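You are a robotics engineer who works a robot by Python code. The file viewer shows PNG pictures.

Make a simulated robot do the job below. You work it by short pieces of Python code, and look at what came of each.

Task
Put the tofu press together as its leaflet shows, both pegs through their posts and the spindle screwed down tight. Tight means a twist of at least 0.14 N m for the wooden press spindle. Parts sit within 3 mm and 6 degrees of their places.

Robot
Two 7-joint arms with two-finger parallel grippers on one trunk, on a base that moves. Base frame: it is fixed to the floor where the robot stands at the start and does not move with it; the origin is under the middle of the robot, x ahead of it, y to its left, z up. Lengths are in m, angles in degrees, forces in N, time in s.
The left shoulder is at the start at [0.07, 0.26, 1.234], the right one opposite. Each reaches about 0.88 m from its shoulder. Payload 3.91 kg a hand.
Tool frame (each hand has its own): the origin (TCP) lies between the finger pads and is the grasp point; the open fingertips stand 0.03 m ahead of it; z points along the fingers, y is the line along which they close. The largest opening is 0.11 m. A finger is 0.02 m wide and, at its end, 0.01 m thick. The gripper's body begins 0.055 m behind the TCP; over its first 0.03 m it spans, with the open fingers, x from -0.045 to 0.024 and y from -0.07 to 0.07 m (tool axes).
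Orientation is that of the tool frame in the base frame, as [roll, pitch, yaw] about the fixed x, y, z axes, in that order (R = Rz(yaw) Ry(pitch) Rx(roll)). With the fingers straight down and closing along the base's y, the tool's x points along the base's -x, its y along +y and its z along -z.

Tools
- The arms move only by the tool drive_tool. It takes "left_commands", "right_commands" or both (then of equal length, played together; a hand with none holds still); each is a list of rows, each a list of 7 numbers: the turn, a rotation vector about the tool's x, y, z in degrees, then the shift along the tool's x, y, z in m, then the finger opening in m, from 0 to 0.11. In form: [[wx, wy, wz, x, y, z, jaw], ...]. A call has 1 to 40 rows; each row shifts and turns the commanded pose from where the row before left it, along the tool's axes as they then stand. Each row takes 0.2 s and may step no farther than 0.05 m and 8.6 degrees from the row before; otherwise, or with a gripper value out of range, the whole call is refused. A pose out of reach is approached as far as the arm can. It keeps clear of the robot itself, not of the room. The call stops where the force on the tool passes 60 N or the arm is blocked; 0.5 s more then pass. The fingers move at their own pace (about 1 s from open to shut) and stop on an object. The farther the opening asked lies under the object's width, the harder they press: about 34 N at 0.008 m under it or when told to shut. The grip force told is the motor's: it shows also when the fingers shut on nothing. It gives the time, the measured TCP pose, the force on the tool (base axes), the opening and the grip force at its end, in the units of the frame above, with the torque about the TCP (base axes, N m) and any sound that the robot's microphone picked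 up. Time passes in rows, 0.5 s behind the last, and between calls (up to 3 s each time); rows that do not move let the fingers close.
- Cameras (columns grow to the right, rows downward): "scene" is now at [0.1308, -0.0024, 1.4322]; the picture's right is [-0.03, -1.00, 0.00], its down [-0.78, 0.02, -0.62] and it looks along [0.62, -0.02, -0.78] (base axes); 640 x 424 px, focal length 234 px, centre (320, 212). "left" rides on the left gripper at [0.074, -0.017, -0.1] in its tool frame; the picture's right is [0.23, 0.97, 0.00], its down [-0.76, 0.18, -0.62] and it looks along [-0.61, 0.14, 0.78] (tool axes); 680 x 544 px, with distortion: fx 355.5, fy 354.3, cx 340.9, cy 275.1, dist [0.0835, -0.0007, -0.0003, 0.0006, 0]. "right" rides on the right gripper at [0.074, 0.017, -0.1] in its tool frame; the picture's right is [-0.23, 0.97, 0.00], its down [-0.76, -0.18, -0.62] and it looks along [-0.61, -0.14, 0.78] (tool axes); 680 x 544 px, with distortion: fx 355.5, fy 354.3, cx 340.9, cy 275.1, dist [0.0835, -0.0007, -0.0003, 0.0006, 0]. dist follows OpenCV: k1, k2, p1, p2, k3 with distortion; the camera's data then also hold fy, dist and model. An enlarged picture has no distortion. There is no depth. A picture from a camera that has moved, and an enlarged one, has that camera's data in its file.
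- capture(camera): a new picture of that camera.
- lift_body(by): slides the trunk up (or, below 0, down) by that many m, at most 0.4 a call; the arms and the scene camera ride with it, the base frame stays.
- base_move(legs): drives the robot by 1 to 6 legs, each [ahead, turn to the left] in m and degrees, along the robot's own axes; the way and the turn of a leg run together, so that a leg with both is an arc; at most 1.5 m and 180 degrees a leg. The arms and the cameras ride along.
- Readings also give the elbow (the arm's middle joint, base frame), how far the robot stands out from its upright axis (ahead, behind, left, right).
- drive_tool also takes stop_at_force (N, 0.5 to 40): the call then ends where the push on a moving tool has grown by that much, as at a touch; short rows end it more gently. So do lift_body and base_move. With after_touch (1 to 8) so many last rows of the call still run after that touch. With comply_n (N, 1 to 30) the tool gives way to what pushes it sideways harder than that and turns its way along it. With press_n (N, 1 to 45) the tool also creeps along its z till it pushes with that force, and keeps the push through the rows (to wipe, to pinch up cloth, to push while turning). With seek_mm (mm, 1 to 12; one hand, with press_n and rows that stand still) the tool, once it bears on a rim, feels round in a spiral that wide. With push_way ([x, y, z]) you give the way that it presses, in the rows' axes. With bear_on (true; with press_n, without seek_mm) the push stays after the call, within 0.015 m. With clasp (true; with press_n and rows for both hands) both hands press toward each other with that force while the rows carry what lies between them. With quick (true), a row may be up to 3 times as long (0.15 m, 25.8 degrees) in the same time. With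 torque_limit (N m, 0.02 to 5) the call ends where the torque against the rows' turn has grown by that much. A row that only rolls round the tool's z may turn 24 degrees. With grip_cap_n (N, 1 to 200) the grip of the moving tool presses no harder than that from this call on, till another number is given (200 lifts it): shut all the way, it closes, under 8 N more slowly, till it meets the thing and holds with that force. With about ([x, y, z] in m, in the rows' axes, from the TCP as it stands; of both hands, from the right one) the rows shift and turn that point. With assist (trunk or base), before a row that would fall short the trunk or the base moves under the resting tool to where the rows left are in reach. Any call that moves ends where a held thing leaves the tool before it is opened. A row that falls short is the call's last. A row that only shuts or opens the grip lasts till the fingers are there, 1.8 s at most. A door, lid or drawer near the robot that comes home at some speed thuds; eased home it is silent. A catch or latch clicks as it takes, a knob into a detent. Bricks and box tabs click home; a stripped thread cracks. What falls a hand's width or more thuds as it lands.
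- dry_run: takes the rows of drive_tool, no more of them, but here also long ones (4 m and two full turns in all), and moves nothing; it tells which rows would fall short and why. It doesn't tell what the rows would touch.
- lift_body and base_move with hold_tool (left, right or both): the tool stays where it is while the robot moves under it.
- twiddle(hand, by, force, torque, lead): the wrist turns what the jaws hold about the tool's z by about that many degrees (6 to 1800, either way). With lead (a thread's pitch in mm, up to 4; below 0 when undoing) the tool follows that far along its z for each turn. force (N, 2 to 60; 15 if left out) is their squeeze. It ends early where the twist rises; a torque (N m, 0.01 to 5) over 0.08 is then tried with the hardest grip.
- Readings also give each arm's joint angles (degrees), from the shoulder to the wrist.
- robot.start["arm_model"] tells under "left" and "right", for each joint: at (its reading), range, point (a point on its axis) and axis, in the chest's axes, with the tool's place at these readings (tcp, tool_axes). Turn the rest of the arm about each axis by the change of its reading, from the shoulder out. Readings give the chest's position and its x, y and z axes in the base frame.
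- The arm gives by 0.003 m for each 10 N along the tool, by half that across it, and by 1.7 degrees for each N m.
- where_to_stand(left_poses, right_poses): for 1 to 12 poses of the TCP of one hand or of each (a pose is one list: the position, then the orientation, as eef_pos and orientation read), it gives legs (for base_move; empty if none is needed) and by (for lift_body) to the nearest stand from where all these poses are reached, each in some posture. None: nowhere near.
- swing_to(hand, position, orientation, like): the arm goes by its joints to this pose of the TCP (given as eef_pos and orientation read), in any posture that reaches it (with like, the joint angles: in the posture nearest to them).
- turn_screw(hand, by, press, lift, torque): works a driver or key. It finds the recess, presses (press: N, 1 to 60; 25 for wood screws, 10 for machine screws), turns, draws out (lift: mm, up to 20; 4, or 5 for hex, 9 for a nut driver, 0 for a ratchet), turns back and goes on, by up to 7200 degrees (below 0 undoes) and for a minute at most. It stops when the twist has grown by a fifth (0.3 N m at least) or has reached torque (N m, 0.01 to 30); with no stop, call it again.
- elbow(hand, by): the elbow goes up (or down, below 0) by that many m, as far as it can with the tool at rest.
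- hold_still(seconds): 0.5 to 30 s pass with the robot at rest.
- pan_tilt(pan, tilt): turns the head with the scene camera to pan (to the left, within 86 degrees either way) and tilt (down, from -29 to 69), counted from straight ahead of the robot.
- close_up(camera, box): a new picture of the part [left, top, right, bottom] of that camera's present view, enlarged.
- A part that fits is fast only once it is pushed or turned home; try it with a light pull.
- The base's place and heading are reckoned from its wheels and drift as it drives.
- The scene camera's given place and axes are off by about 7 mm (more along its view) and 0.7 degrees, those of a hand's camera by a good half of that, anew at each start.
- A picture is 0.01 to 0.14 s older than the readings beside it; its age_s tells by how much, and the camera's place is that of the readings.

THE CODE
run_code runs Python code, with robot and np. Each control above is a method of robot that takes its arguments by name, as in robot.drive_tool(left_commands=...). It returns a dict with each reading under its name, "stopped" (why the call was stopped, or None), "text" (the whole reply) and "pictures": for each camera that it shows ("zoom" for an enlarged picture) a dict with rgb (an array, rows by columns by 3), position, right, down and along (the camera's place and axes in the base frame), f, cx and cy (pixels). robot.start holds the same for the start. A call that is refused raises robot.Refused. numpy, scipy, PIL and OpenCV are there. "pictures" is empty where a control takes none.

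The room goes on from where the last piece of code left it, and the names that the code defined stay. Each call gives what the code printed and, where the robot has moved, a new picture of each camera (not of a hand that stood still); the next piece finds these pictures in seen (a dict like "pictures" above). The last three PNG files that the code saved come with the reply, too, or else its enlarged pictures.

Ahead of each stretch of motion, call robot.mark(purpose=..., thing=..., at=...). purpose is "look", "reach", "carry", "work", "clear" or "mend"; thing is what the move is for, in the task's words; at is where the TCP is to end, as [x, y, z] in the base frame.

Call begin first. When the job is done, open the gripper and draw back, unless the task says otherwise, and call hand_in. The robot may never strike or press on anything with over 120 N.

Request:
begin()

```text
The code runs in /workdir/runs/start0.
time: 0.0
left_eef_pos: [0.5485, 0.2633, 1.159]
left_orientation: [-180.0, 0.0, -180.0]
left_ft_force: [-0.7, -0.1, 0.2]
left_wrist_torque: [-0.01, 0.03, 0.0]
left_opening: 0.1099
left_finger_force: 0.1
left_joint angles: [125.2, 28.8, -114.2, 91.5, -83.6, 30.2, 147.9]
left_elbow: [0.3583, 0.417, 1.4229]
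right_eef_pos: [0.3583, -0.1455, 1.0951]
right_orientation: [179.9, 0.1, -179.9]
right_ft_force: [-0.2, 0.2, 0.1]
right_wrist_torque: [-0.03, 0.0, 0.0]
right_opening: 0.1098
right_finger_force: 0.0
right_joint angles: [122.9, 22.6, -101.1, 138.2, -68.2, 21.4, -153.2]
right_elbow: [0.3764, -0.3768, 1.4249]
trunk travel left (down, up): [-0.744, 0.196]
robot x, y, heading: [0.0018, -0.0005, 0.1]
stands out: [0.602, 0.284, 0.497, 0.45]
chest position: [0.0, 0.0006, 1.2334]
chest axes: [[1.0, 0.0, -0.0002], [0.0, 1.0, 0.0], [0.0002, 0.0, 1.0]]
head pan, tilt: [-1.8, 51.6]
at 0 s; pictures: scene, right, left
```

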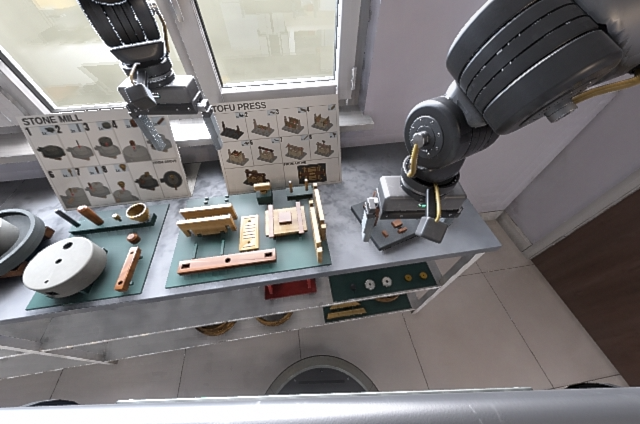

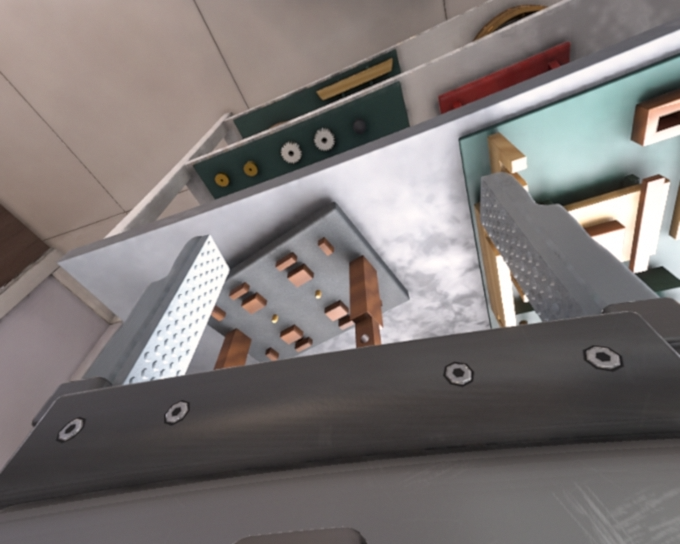

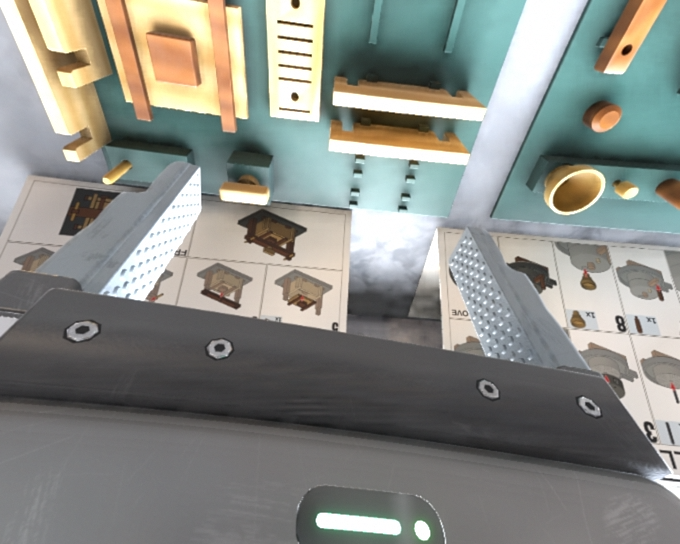

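```python
from PIL import Image
import cv2
def save(p,name): Image.fromarray(p['rgb']).save(name)
def zoom(cam,box,name):
    r=robot.close_up(camera=cam,box=box); p=r['pictures']['zoom']; save(p,name); return p
z1=zoom('scene',[205,90,350,200],'z1.png')
z2=zoom('scene',[160,175,340,295],'z2.png')
z3=zoom('scene',[340,175,470,265],'z3.png')
print({k:(v if k!='rgb' else v.shape) for k,v in z1.items()})
print(robot.start.keys())
print(robot.start['arm_model'])
```

```text
{'position': array([ 0.1308, -0.0024,  1.4322]), 'right': array([-0.0313, -0.9995,  0.    ]), 'down': array([-0.7833,  0.0245, -0.6211]), 'along': array([ 0.6208, -0.0195, -0.7837]), 'f': 900.6, 'cx': 483.8, 'cy': 470.3, 'age_s': 0.051, 'rgb': (424, 640, 3)}
dict_keys(['stopped', 'text', 'time', 'left_eef_pos', 'left_orientation', 'left_ft_force', 'left_wrist_torque', 'left_opening', 'left_finger_force', 'left_joint angles', 'left_elbow', 'right_eef_pos', 'right_orientation', 'right_ft_force', 'right_wrist_torque', 'right_opening', 'right_finger_force', 'right_joint angles', 'right_elbow', 'trunk travel left (down, up)', 'robot x, y, heading', 'stands out', 'chest position', 'chest axes', 'head pan, tilt', 'pictures', 'arm_model'])
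{'left': {'at': [125.21, 28.77, -114.22, 91.53, -83.65, 30.2, 147.86], 'range': [[-66.0, 170.0], [-23.0, 147.0], [-147.0, 147.0], [2.0, 144.0], [-84.0, 84.0], [-115.0, 115.0], [-172.0, 172.0]], 'point': [[0.0698, 0.1877, 0.0001], [0.0698, 0.2601, 0.0001], [0.1511, 0.3147, 0.0575], [0.3592, 0.4174, 0.1888], [0.5156, 0.2433, 0.1823], [0.5486, 0.264, 0.1153], [0.5486, 0.264, 0.0603]], 'axis': [[0.0, -1.0, 0.0], [-0.5767, 0.0, 0.817], [-0.7161, -0.4813, -0.5055], [0.3646, 0.3597, -0.8589], [-0.7317, -0.4598, -0.5032], [-0.532, 0.8467, -0.0001], [-0.0002, 0.0, 1.0]], 'slides': [False, False, False, False, False, False, False], 'tcp': [0.5486, 0.264, -0.0747], 'tool_axes': [[-1.0, 0.0, -0.0002], [0.0, 1.0, 0.0], [0.0002, 0.0, -1.0]]}, 'right': {'at': [122.9, 22.57, -101.05, 138.16, -68.2, 21.43, -153.17], 'range': [[-66.0, 170.0], [-23.0, 147.0], [-147.0, 147.0], [2.0, 144.0], [-84.0, 84.0], [-115.0, 115.0], [-172.0, 172.0]], 'point': [[0.0698, -0.1878, 0.0001], [0.0698, -0.2602, 0.0001], [0.1578, -0.3038, 0.057], [0.3762, -0.3773, 0.1913], [0.3329, -0.1577, 0.1227], [0.3583, -0.1448, 0.0506], [0.3584, -0.1447, -0.0044]], 'axis': [[0.0, -1.0, 0.0], [0.5434, 0.0, -0.8395], [0.7752, -0.3838, 0.5018], [-0.4715, 0.177, 0.8639], [0.8303, 0.4193, 0.3673], [-0.4511, 0.8925, 0.0009], [0.0014, 0.0017, -1.0]], 'slides': [False, False, False, False, False, False, False], 'tcp': [0.3586, -0.1445, -0.1394], 'tool_axes': [[-1.0, 0.0002, -0.0014], [0.0002, 1.0, 0.0017], [0.0014, 0.0017, -1.0]]}}
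at 0 s; pictures: z1.png, z2.png, z3.png
```

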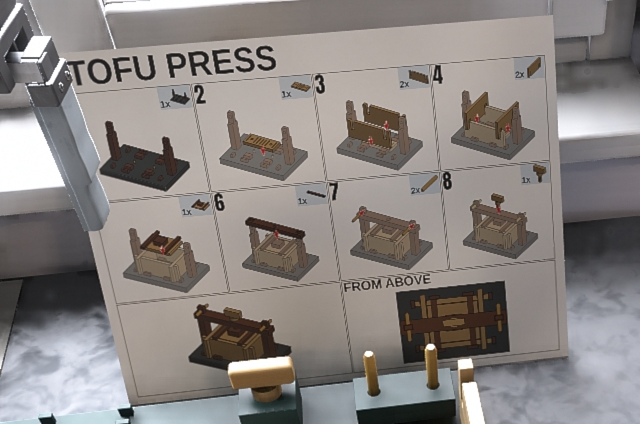

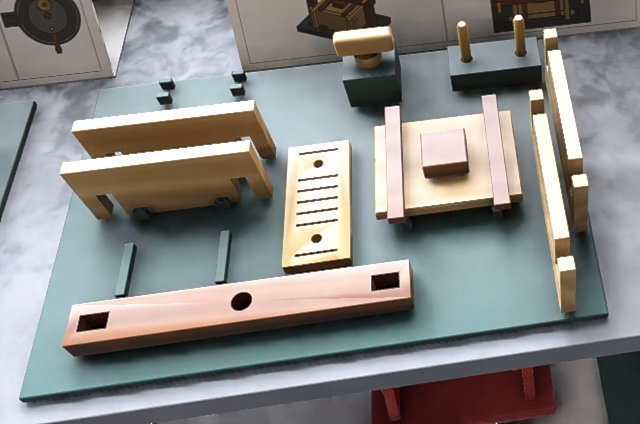

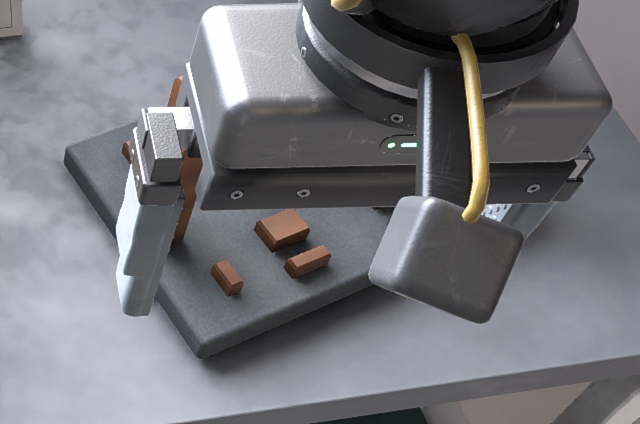

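```python
def zs(cam,box,name,s=2):
    r=robot.close_up(camera=cam,box=box); p=r['pictures']['zoom']
    Image.fromarray(p['rgb']).resize((int(p['rgb'].shape[1]*s),int(p['rgb'].shape[0]*s)),Image.LANCZOS).save(name); return p
a=zs('scene',[212,108,280,153],'z1.png',1.6)
b=zs('scene',[272,103,340,148],'z2.png',1.6)
c=zs('scene',[216,134,284,179],'z3.png',1.6)
```

```text
at 0 s; pictures: z1.png, z2.png, z3.png
```

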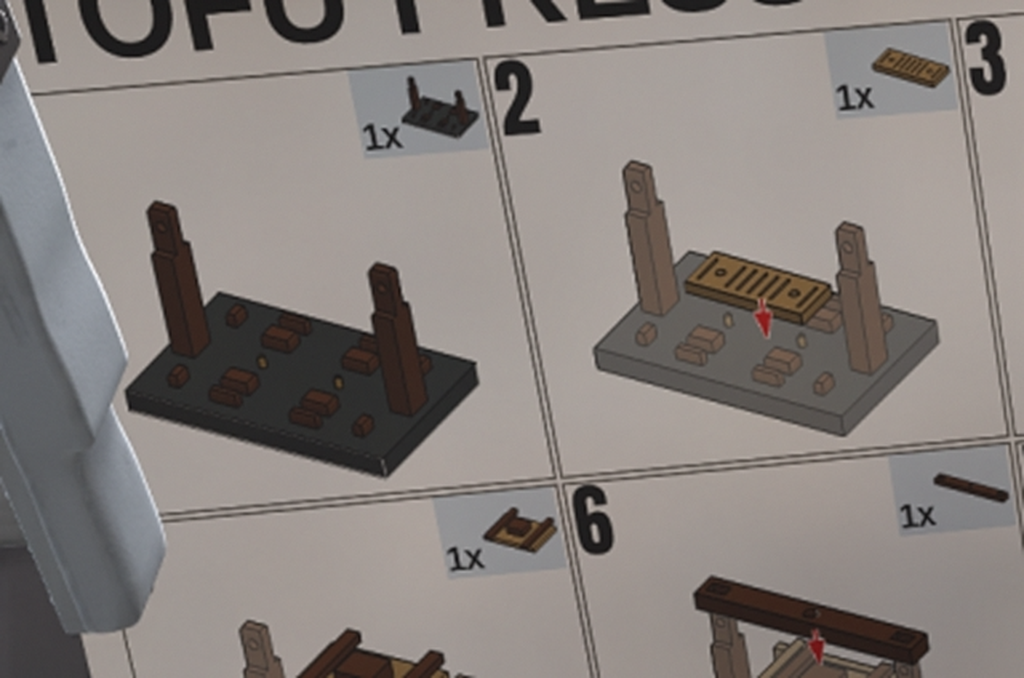

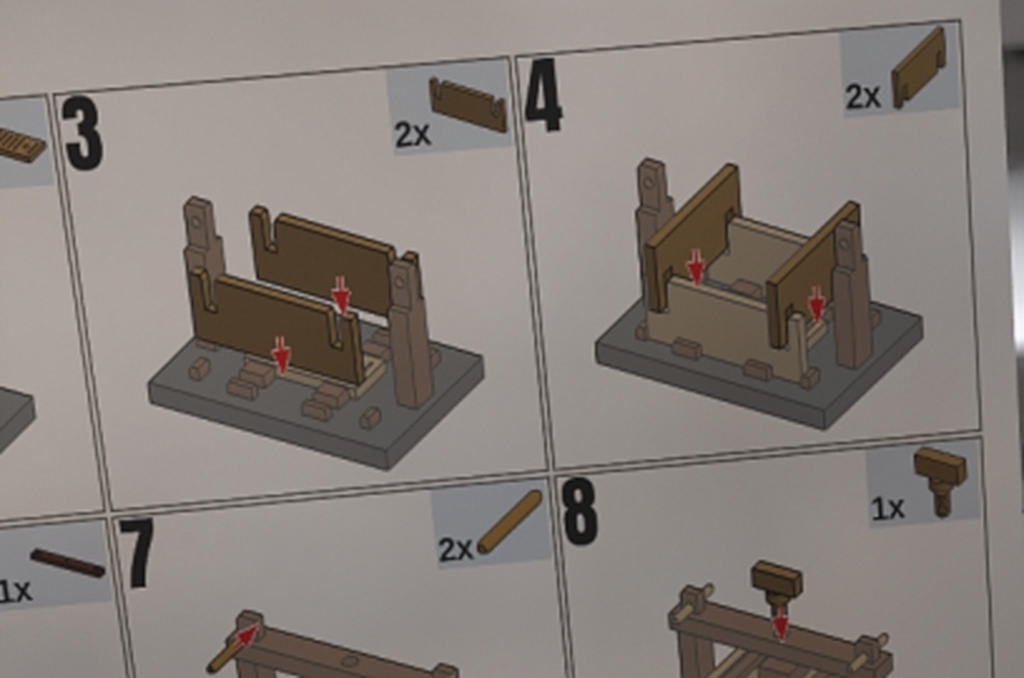

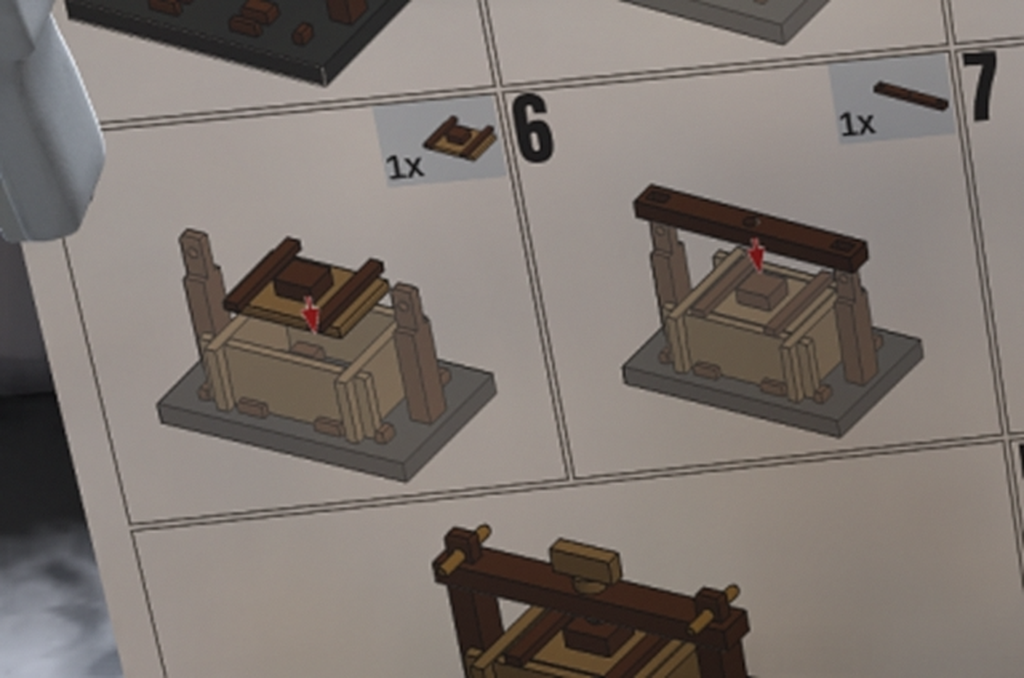

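```python
a=zs('scene',[276,128,344,173],'z1.png',1.6)
b=zs('scene',[288,156,338,190],'z2.png',1.6)
c=zs('scene',[232,160,284,194],'z3.png',1.6)
```

```text
at 0 s; pictures: z1.png, z2.png, z3.png
```

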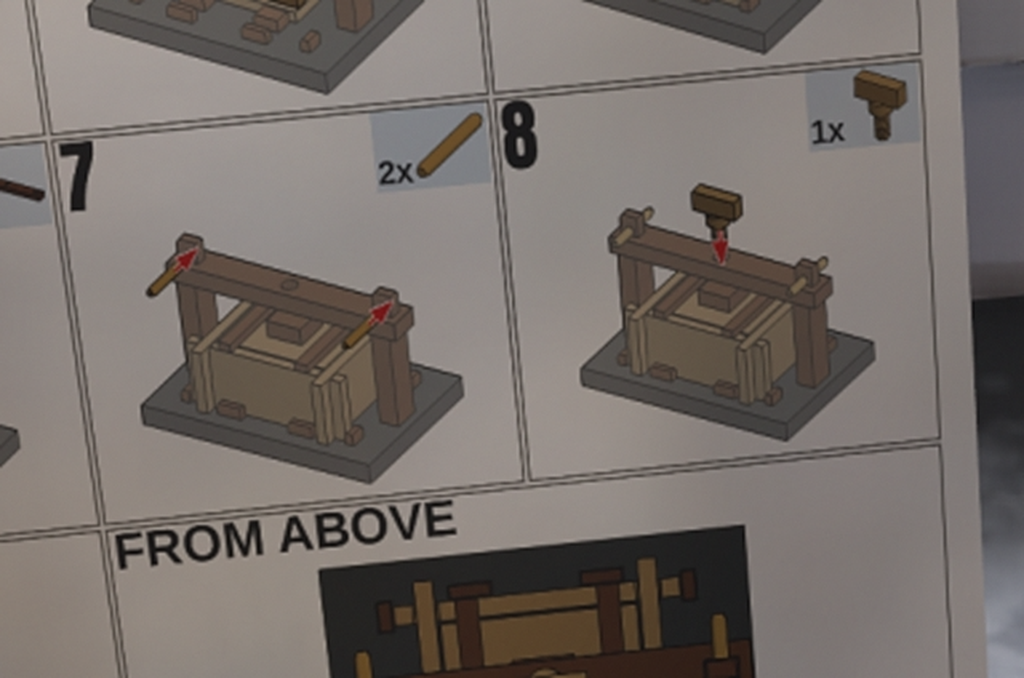

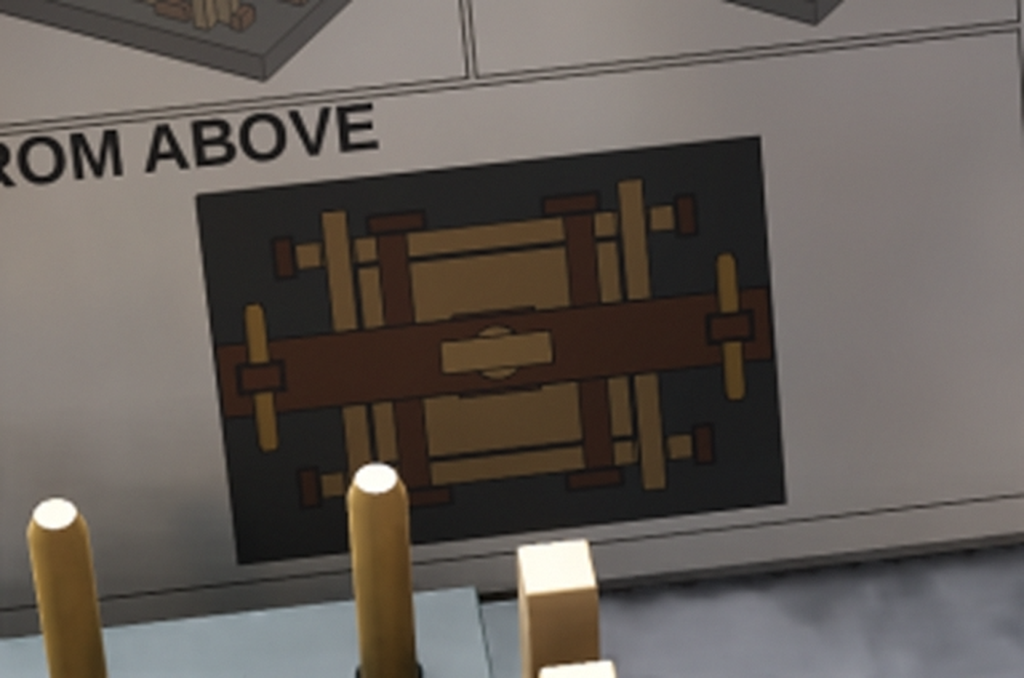

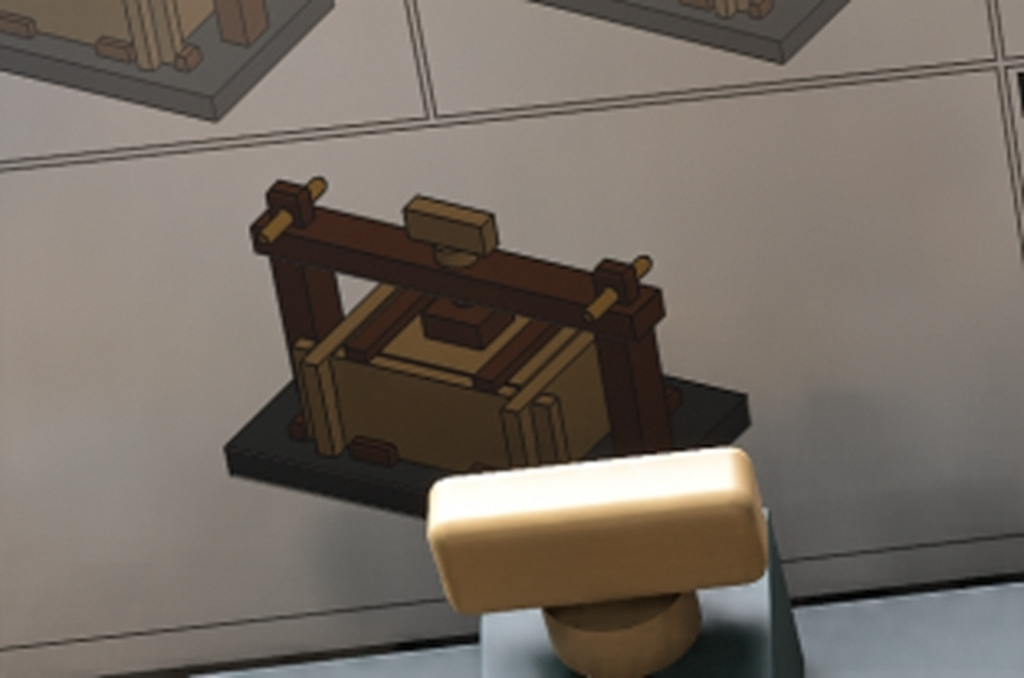

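```python
a=zs('scene',[170,190,266,254],'z1.png',1.6)
b=zs('scene',[245,175,345,241],'z2.png',1.6)
c=zs('scene',[255,210,345,270],'z3.png',1.6)
S0={'a':a,'b':b,'c':c}
```

```text
at 0 s; pictures: z1.png, z2.png, z3.png
```

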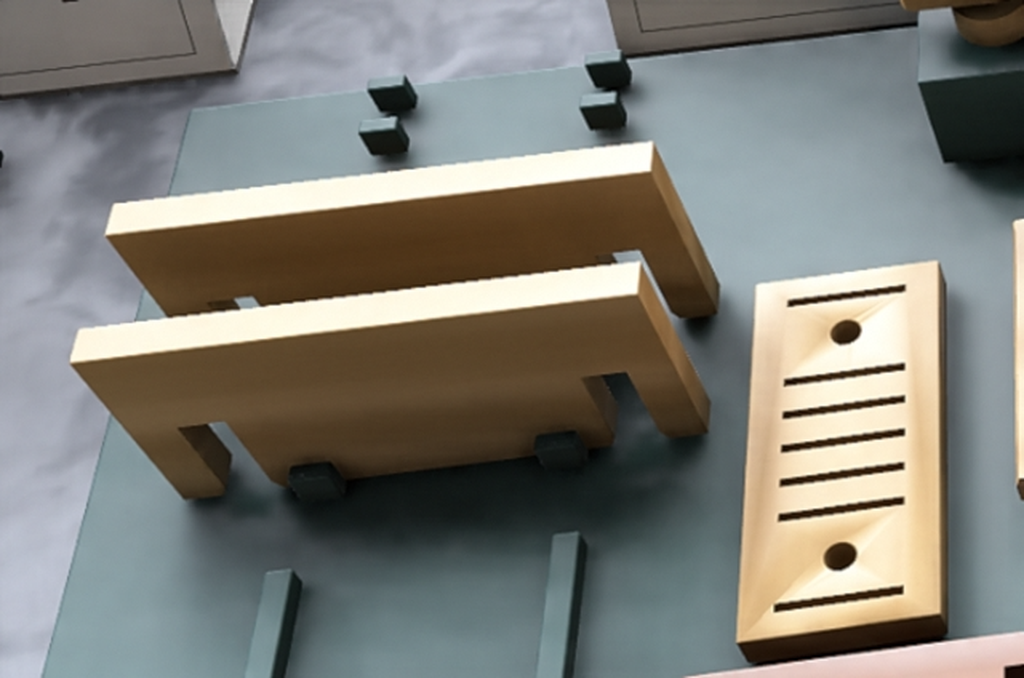

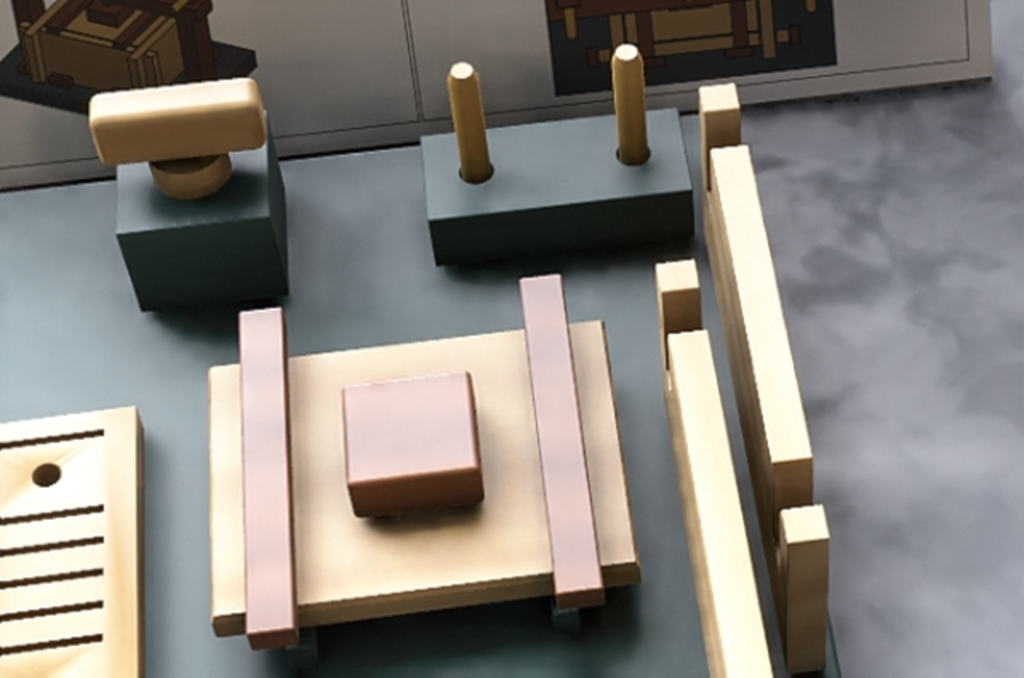

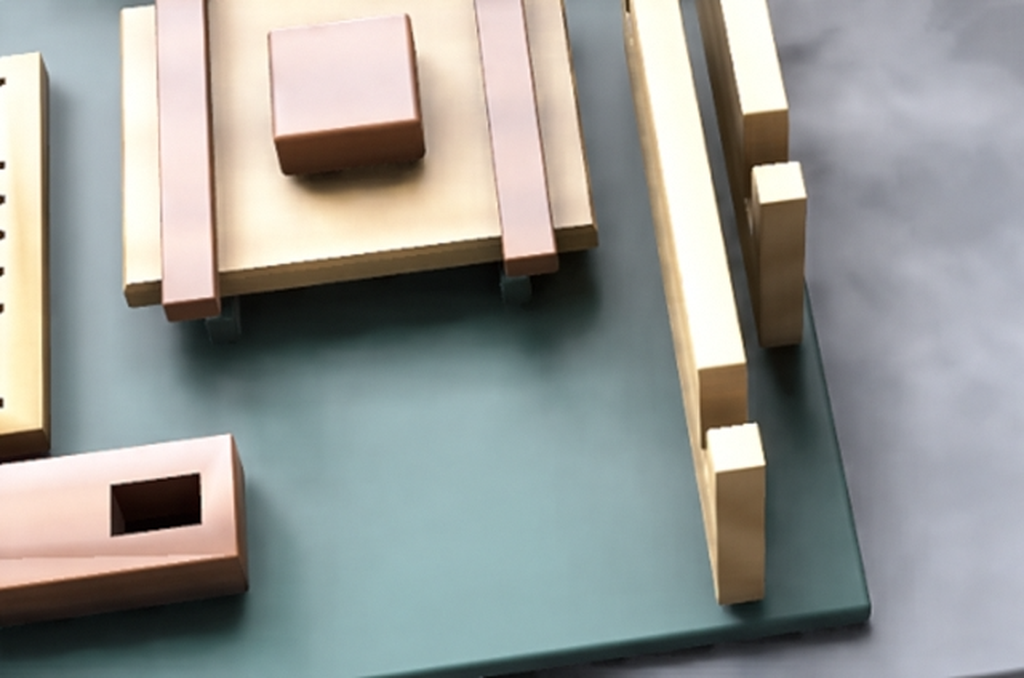

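```python
from scipy.spatial.transform import Rotation as Rot
from scipy.optimize import least_squares
import pickle, copy
np.set_printoptions(precision=4,suppress=True,linewidth=160)
for k,p in robot.start['pictures'].items():
    print(k,{kk:(v if kk!='rgb' else v.shape) for kk,v in p.items()})
PICS={}
STATE={'r':robot.start}
def poseof(r,h):
    return np.array(r[h+'_eef_pos'],float), Rot.from_euler('xyz',r[h+'_orientation'],degrees=True).as_matrix()
def Z(cam,box,name,s=1.5,show=True):
    r=robot.close_up(camera=cam,box=box); p=r['pictures']['zoom']; p['cam']=cam; p['s']=s
    if cam!='scene': p['tool']=poseof(STATE['r'],cam)
    PICS[name]=p
    if show: Image.fromarray(p['rgb']).resize((int(p['rgb'].shape[1]*s),int(p['rgb'].shape[0]*s)),Image.LANCZOS).save(name+'.png')
    return p
p=Z('right',[180,180,420,372],'r0a'); print({kk:(v if kk!='rgb' else v.shape) for kk,v in p.items()})
p=Z('left',[0,0,280,224],'l0a')
p=Z('left',[240,0,520,224],'l0b')
print(robot.close_up(camera='left',box=[0,0,680,544])['text'])
```

```text
scene {'position': array([ 0.1308, -0.0024,  1.4322]), 'right': array([-0.0313, -0.9995,  0.    ]), 'down': array([-0.7833,  0.0245, -0.6211]), 'along': array([ 0.6208, -0.0195, -0.7837]), 'f': 233.7, 'cx': 320.0, 'cy': 212.0, 'age_s': 0.051, 'rgb': (424, 640, 3)}
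right {'position': array([ 0.2846, -0.1269,  1.1951]), 'right': array([0.2271, 0.9739, 0.0013]), 'down': array([ 0.7616, -0.1785,  0.623 ]), 'along': array([ 0.6069, -0.1405, -0.7822]), 'f': 355.5, 'cx': 340.9, 'cy': 275.1, 'fy': 354.3, 'dist': array([ 0.0835, -0.0007, -0.0003,  0.0006,  0.    ]), 'model': 'radial', 'age_s': 0.043, 'rgb': (544, 680, 3)}
left {'position': array([0.4753, 0.2477, 1.2598]), 'right': array([-0.2277,  0.9738,  0.0004]), 'down': array([0.7607, 0.1777, 0.6243]), 'along': array([ 0.6079,  0.1425, -0.7812]), 'f': 355.5, 'cx': 340.9, 'cy': 275.1, 'fy': 354.3, 'dist': array([ 0.0835, -0.0007, -0.0003,  0.0006,  0.    ]), 'model': 'radial', 'age_s': 0.052, 'rgb': (544, 680, 3)}
{'position': array([ 0.2846, -0.1269,  1.1951]), 'right': array([0.2271, 0.9739, 0.0013]), 'down': array([ 0.7616, -0.1785,  0.623 ]), 'along': array([ 0.6069, -0.1405, -0.7822]), 'f': 1013.2, 'cx': 453.4, 'cy': 269.9, 'age_s': 0.043, 'rgb': (545, 680, 3), 'cam': 'right', 's': 1.5, 'tool': (array([ 0.3583, -0.1455,  1.0951]), array([[-1.    , -0.0017,  0.0017],
       [-0.0017,  1.    ,  0.0017],
       [-0.0017,  0.0017, -1.    ]]))}
1.04 times; it has an f, cx and cy of its own
at 0 s; pictures: r0a.png, l0a.png, l0b.png
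```

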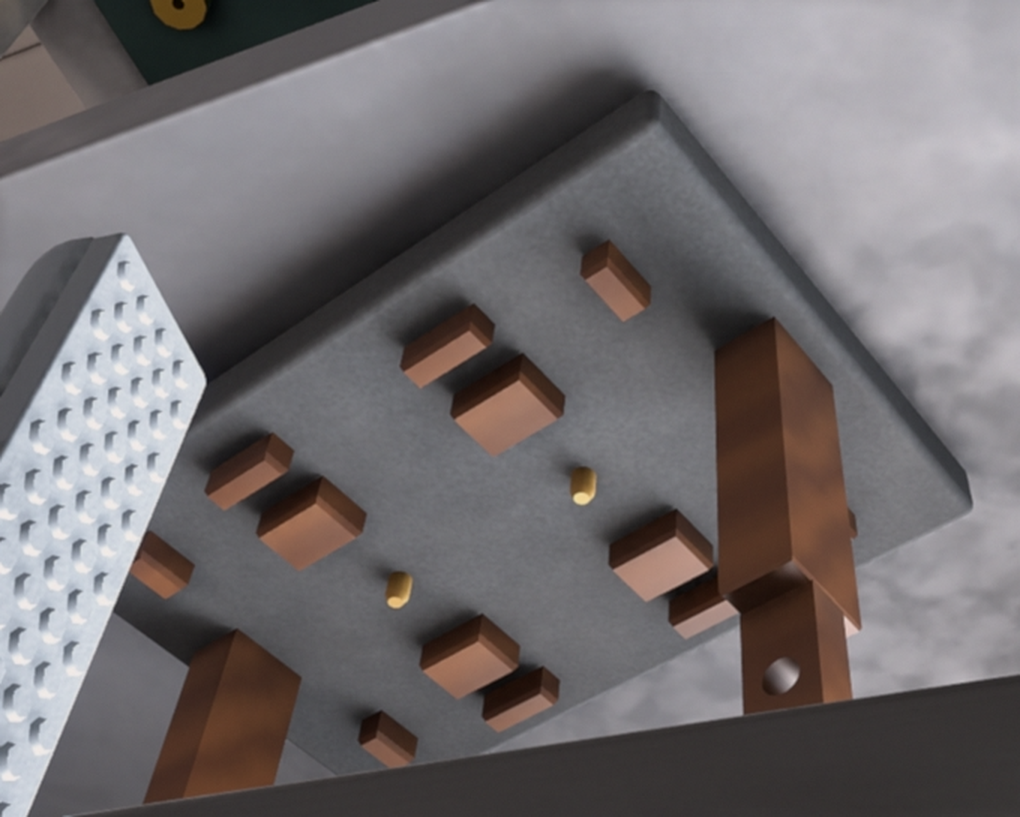

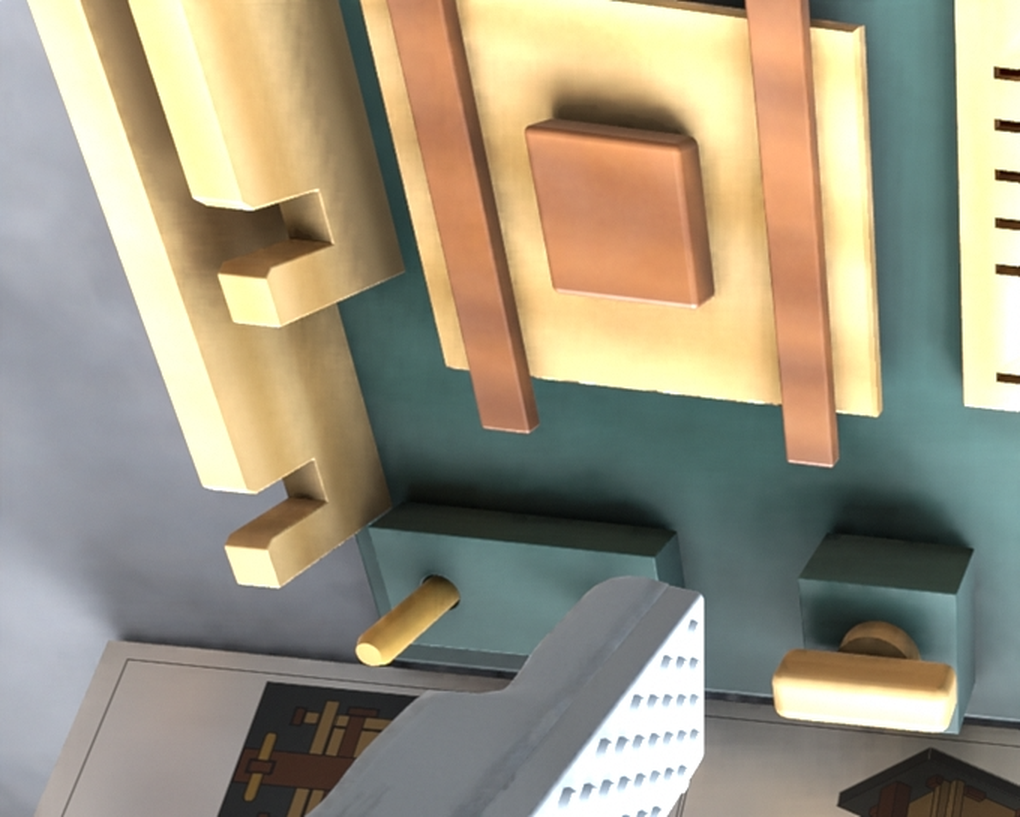

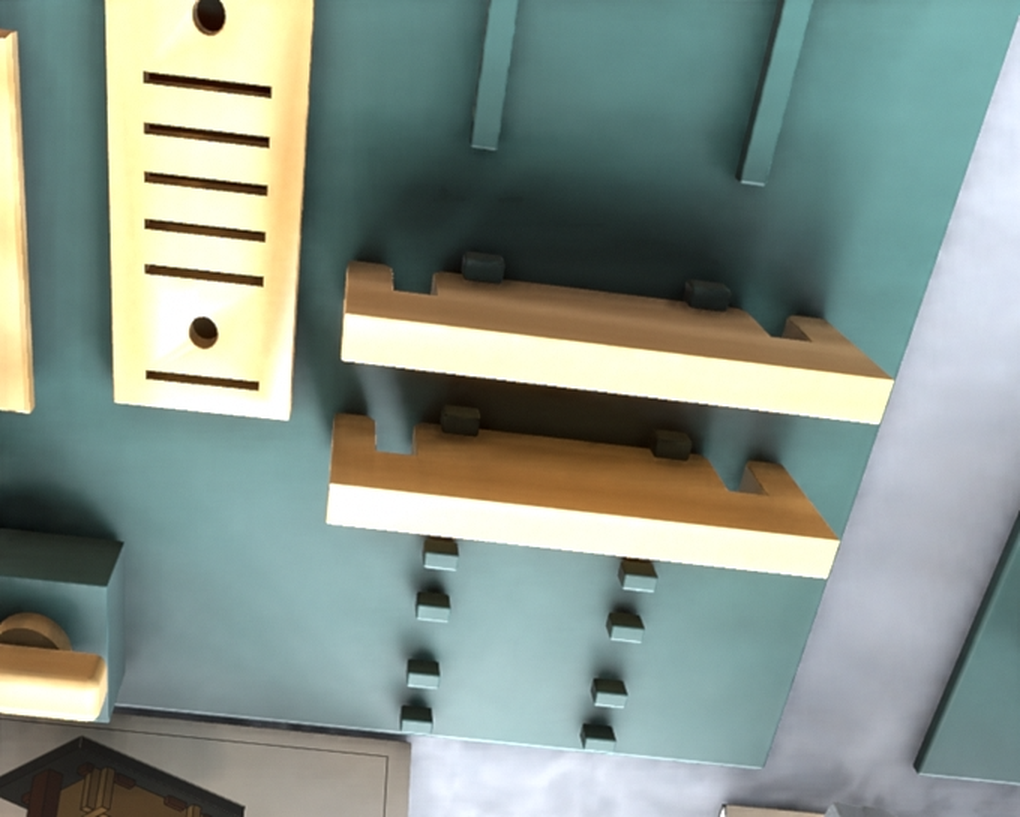

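```python
for k,v in S0.items():
    v['s']=1.6; v['cam']='scene'; PICS['s0'+k]=v
z3['s']=1; z3['cam']='scene'; PICS['s0base']=z3
z2['s']=1; z2['cam']='scene'; PICS['s0mat']=z2
def ray(name,uv):
    p=PICS[name]; s=p['s']
    d=p['along']+p['right']*(uv[0]/s-p['cx'])/p['f']+p['down']*(uv[1]/s-p['cy'])/p['f']
    return np.array(p['position']),d/np.linalg.norm(d)
def tri(*obs):
    A=np.zeros((3,3));b=np.zeros(3);rs=[]
    for n,uv in obs:
        o,d=ray(n,uv);M=np.eye(3)-np.outer(d,d);A+=M;b+=M@o;rs.append((o,M))
    x=np.linalg.solve(A,b)
    return x,[round(1000*np.linalg.norm(M@(x-o)),1) for o,M in rs]
def onz(n,uv,z):
    o,d=ray(n,uv);return o+d*(z-o[2])/d[2]
pairs={
'bd_hole_far':[('s0a',(846,332)),('l0b',(203,332))],
'bd_hole_near':[('s0a',(840,556)),('l0b',(209,15))],
'bd_FR':[('s0a',(939,261)),('l0b',(114,403))],
'bd_FL':[('s0a',(756,284)),('l0b',(290,419))],
'e1_FL':[('s0a',(79,329)),('l0b',(880,424))],
'e1_NL':[('s0a',(70,362)),('l0b',(893,380))],
'e1_FR':[('s0a',(641,262)),('l0b',(342,360))],
'e1_NR':[('s0a',(638,295)),('l0b',(343,314))],
'e2_FL':[('s0a',(114,204)),('l0b',(826,577))],
'e2_NL':[('s0a',(105,235)),('l0b',(838,540))],
'e2_FR':[('s0a',(653,141)),('l0b',(327,523))],
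'e2_NR':[('s0a',(651,172)),('l0b',(329,484))],
'mat_FL':[('s0a',(191,109)),('l0b',(766,767))],
'w1_FL':[('s0b',(656,264)),('l0a',(280,326))],
'w1_FR':[('s0b',(694,260)),('l0a',(233,322))],
'w2_FL':[('s0b',(699,86)),('l0a',(279,587))],
'w2_FR':[('s0b',(735,83)),('l0a',(237,584))],
'peg2':[('s0b',(626,51)),('l0a',(370,654))],
'lidbatL_FL':[('s0b',(239,312)),('l0a',(833,466))],
'lidbatR_FR':[('s0b',(560,274)),('l0a',(483,428))],
'lidblk_FL':[('s0b',(342,387)),('l0a',(698,307))],
'lidblk_FR':[('s0b',(469,371)),('l0a',(554,290))],
'base_NL':[('s0base',(200,351)),('r0a',(655,112))],
'base_FL':[('s0base',(65,150)),('r0a',(971,505))],
}
for k,v in pairs.items(): print(k,*tri(*v))
```

```text
bd_hole_far [0.5847 0.2163 0.8154] [np.float64(4.1), np.float64(4.1)]
bd_hole_near [0.5054 0.2059 0.8147] [np.float64(3.9), np.float64(3.9)]
bd_FR [0.6125 0.1916 0.8138] [np.float64(4.1), np.float64(4.1)]
bd_FL [0.6037 0.2473 0.816 ] [np.float64(4.3), np.float64(4.3)]
e1_FL [0.5486 0.4071 0.8778] [np.float64(2.7), np.float64(2.7)]
e1_NL [0.5372 0.4053 0.8781] [np.float64(2.5), np.float64(2.5)]
e1_FR [0.5687 0.2581 0.8737] [np.float64(3.7), np.float64(3.7)]
e1_NR [0.5571 0.2562 0.8737] [np.float64(3.3), np.float64(3.3)]
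e2_FL [0.5917 0.4109 0.8797] [np.float64(2.6), np.float64(2.6)]
e2_NL [0.5807 0.4098 0.8793] [np.float64(2.4), np.float64(2.4)]
e2_FR [0.613  0.2633 0.8747] [np.float64(3.8), np.float64(3.8)]
e2_NR [0.6019 0.2618 0.8739] [np.float64(3.6), np.float64(3.6)]
mat_FL [0.687  0.4495 0.8131] [np.float64(3.6), np.float64(3.6)]
w1_FL [0.6173 0.0196 0.8708] [np.float64(4.8), np.float64(4.8)]
w1_FR [0.6191 0.0076 0.8705] [np.float64(4.6), np.float64(4.6)]
w2_FL [0.6944 0.005  0.8707] [np.float64(5.1), np.float64(5.1)]
w2_FR [ 0.6963 -0.0071  0.8701] [np.float64(4.8), np.float64(4.8)]
peg2 [0.7098 0.029  0.8724] [np.float64(5.1), np.float64(5.1)]
lidbatL_FL [0.6331 0.1567 0.8351] [np.float64(4.6), np.float64(4.6)]
lidbatR_FR [0.6468 0.0526 0.8336] [np.float64(4.7), np.float64(4.7)]
lidblk_FL [0.5947 0.1192 0.8429] [np.float64(4.5), np.float64(4.5)]
lidblk_FR [0.5998 0.0798 0.8425] [np.float64(4.8), np.float64(4.8)]
base_NL [ 0.438  -0.1699  0.8832] [np.float64(4.0), np.float64(4.0)]
base_FL [ 0.5898 -0.1123  0.8735] [np.float64(0.8), np.float64(0.8)]
at 0 s; pictures: none, as the robot has not moved
```

```python
for z in (0.815,0.825):
    print(z)
    for k,uv in {'NL':(655,112),'FL':(971,505),'pin1':(584,478),'pin2':(401,582),'post1a':(715,351),'post1b':(774,318),'post1c':(832,385),'post2a':(189,662),'post2b':(236,630),'post2c':(301,678)}.items():
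        print(k,onz('r0a',uv,z))
    print(onz('s0base',(200,351),z),onz('s0base',(65,150),z))
p=dict(robot.start['pictures']['scene']);p['s']=1;p['cam']='scene';PICS['s0']=p
for uv in [(0,320),(250,283),(500,245)]: print('edge',onz('s0',uv,0.80))
for uv in [(228,195),(342,180)]: print('leaflet',onz('s0',uv,0.80))
for uv in [(92,321),(241,301),(385,281)]: print('beam',onz('s0mat',uv,0.835))
print('robot base front',onz('s0',(322,356),0.2),onz('s0',(322,356),0.3))
p=Z('scene',[160,240,480,424],'s0low',1.6)
p=Z('right',[420,60,680,340],'r0b')
p=Z('scene',[170,232,290,296],'s0beam',1.6)
```

```text
0.815
NL [ 0.4769 -0.1784  0.815 ]
FL [ 0.644  -0.1094  0.815 ]
pin1 [ 0.6025 -0.2333  0.815 ]
pin2 [ 0.6348 -0.309   0.815 ]
post1a [ 0.5611 -0.1797  0.815 ]
post1b [ 0.553  -0.1595  0.815 ]
post1c [ 0.5827 -0.1465  0.815 ]
post2a [ 0.6564 -0.3993  0.815 ]
post2b [ 0.6444 -0.3755  0.815 ]
post2c [ 0.6741 -0.3624  0.815 ]
[ 0.4711 -0.1912  0.815 ] [ 0.639  -0.1243  0.815 ]
0.825
NL [ 0.4718 -0.177   0.825 ]
FL [ 0.6345 -0.1098  0.825 ]
pin1 [ 0.5941 -0.2305  0.825 ]
pin2 [ 0.6256 -0.3043  0.825 ]
post1a [ 0.5539 -0.1784  0.825 ]
post1b [ 0.5459 -0.1586  0.825 ]
post1c [ 0.5748 -0.146   0.825 ]
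post2a [ 0.6466 -0.3922  0.825 ]
post2b [ 0.6349 -0.369   0.825 ]
post2c [ 0.6639 -0.3562  0.825 ]
[ 0.4656 -0.1881  0.825 ] [ 0.6307 -0.1223  0.825 ]
edge [0.3089 0.8008 0.8   ]
edge [0.3858 0.1844 0.8   ]
edge [ 0.4835 -0.5725  0.8   ]
leaflet [0.7216 0.3162 0.8   ]
leaflet [ 0.7869 -0.1082  0.8   ]
beam [0.4261 0.3594 0.835 ]
beam [0.4397 0.2469 0.835 ]
beam [0.4539 0.1346 0.835 ]
robot base front [ 0.2765 -0.0161  0.2   ] [ 0.2646 -0.015   0.3   ]
at 0 s; pictures: s0low.png, r0b.png, s0beam.png
```

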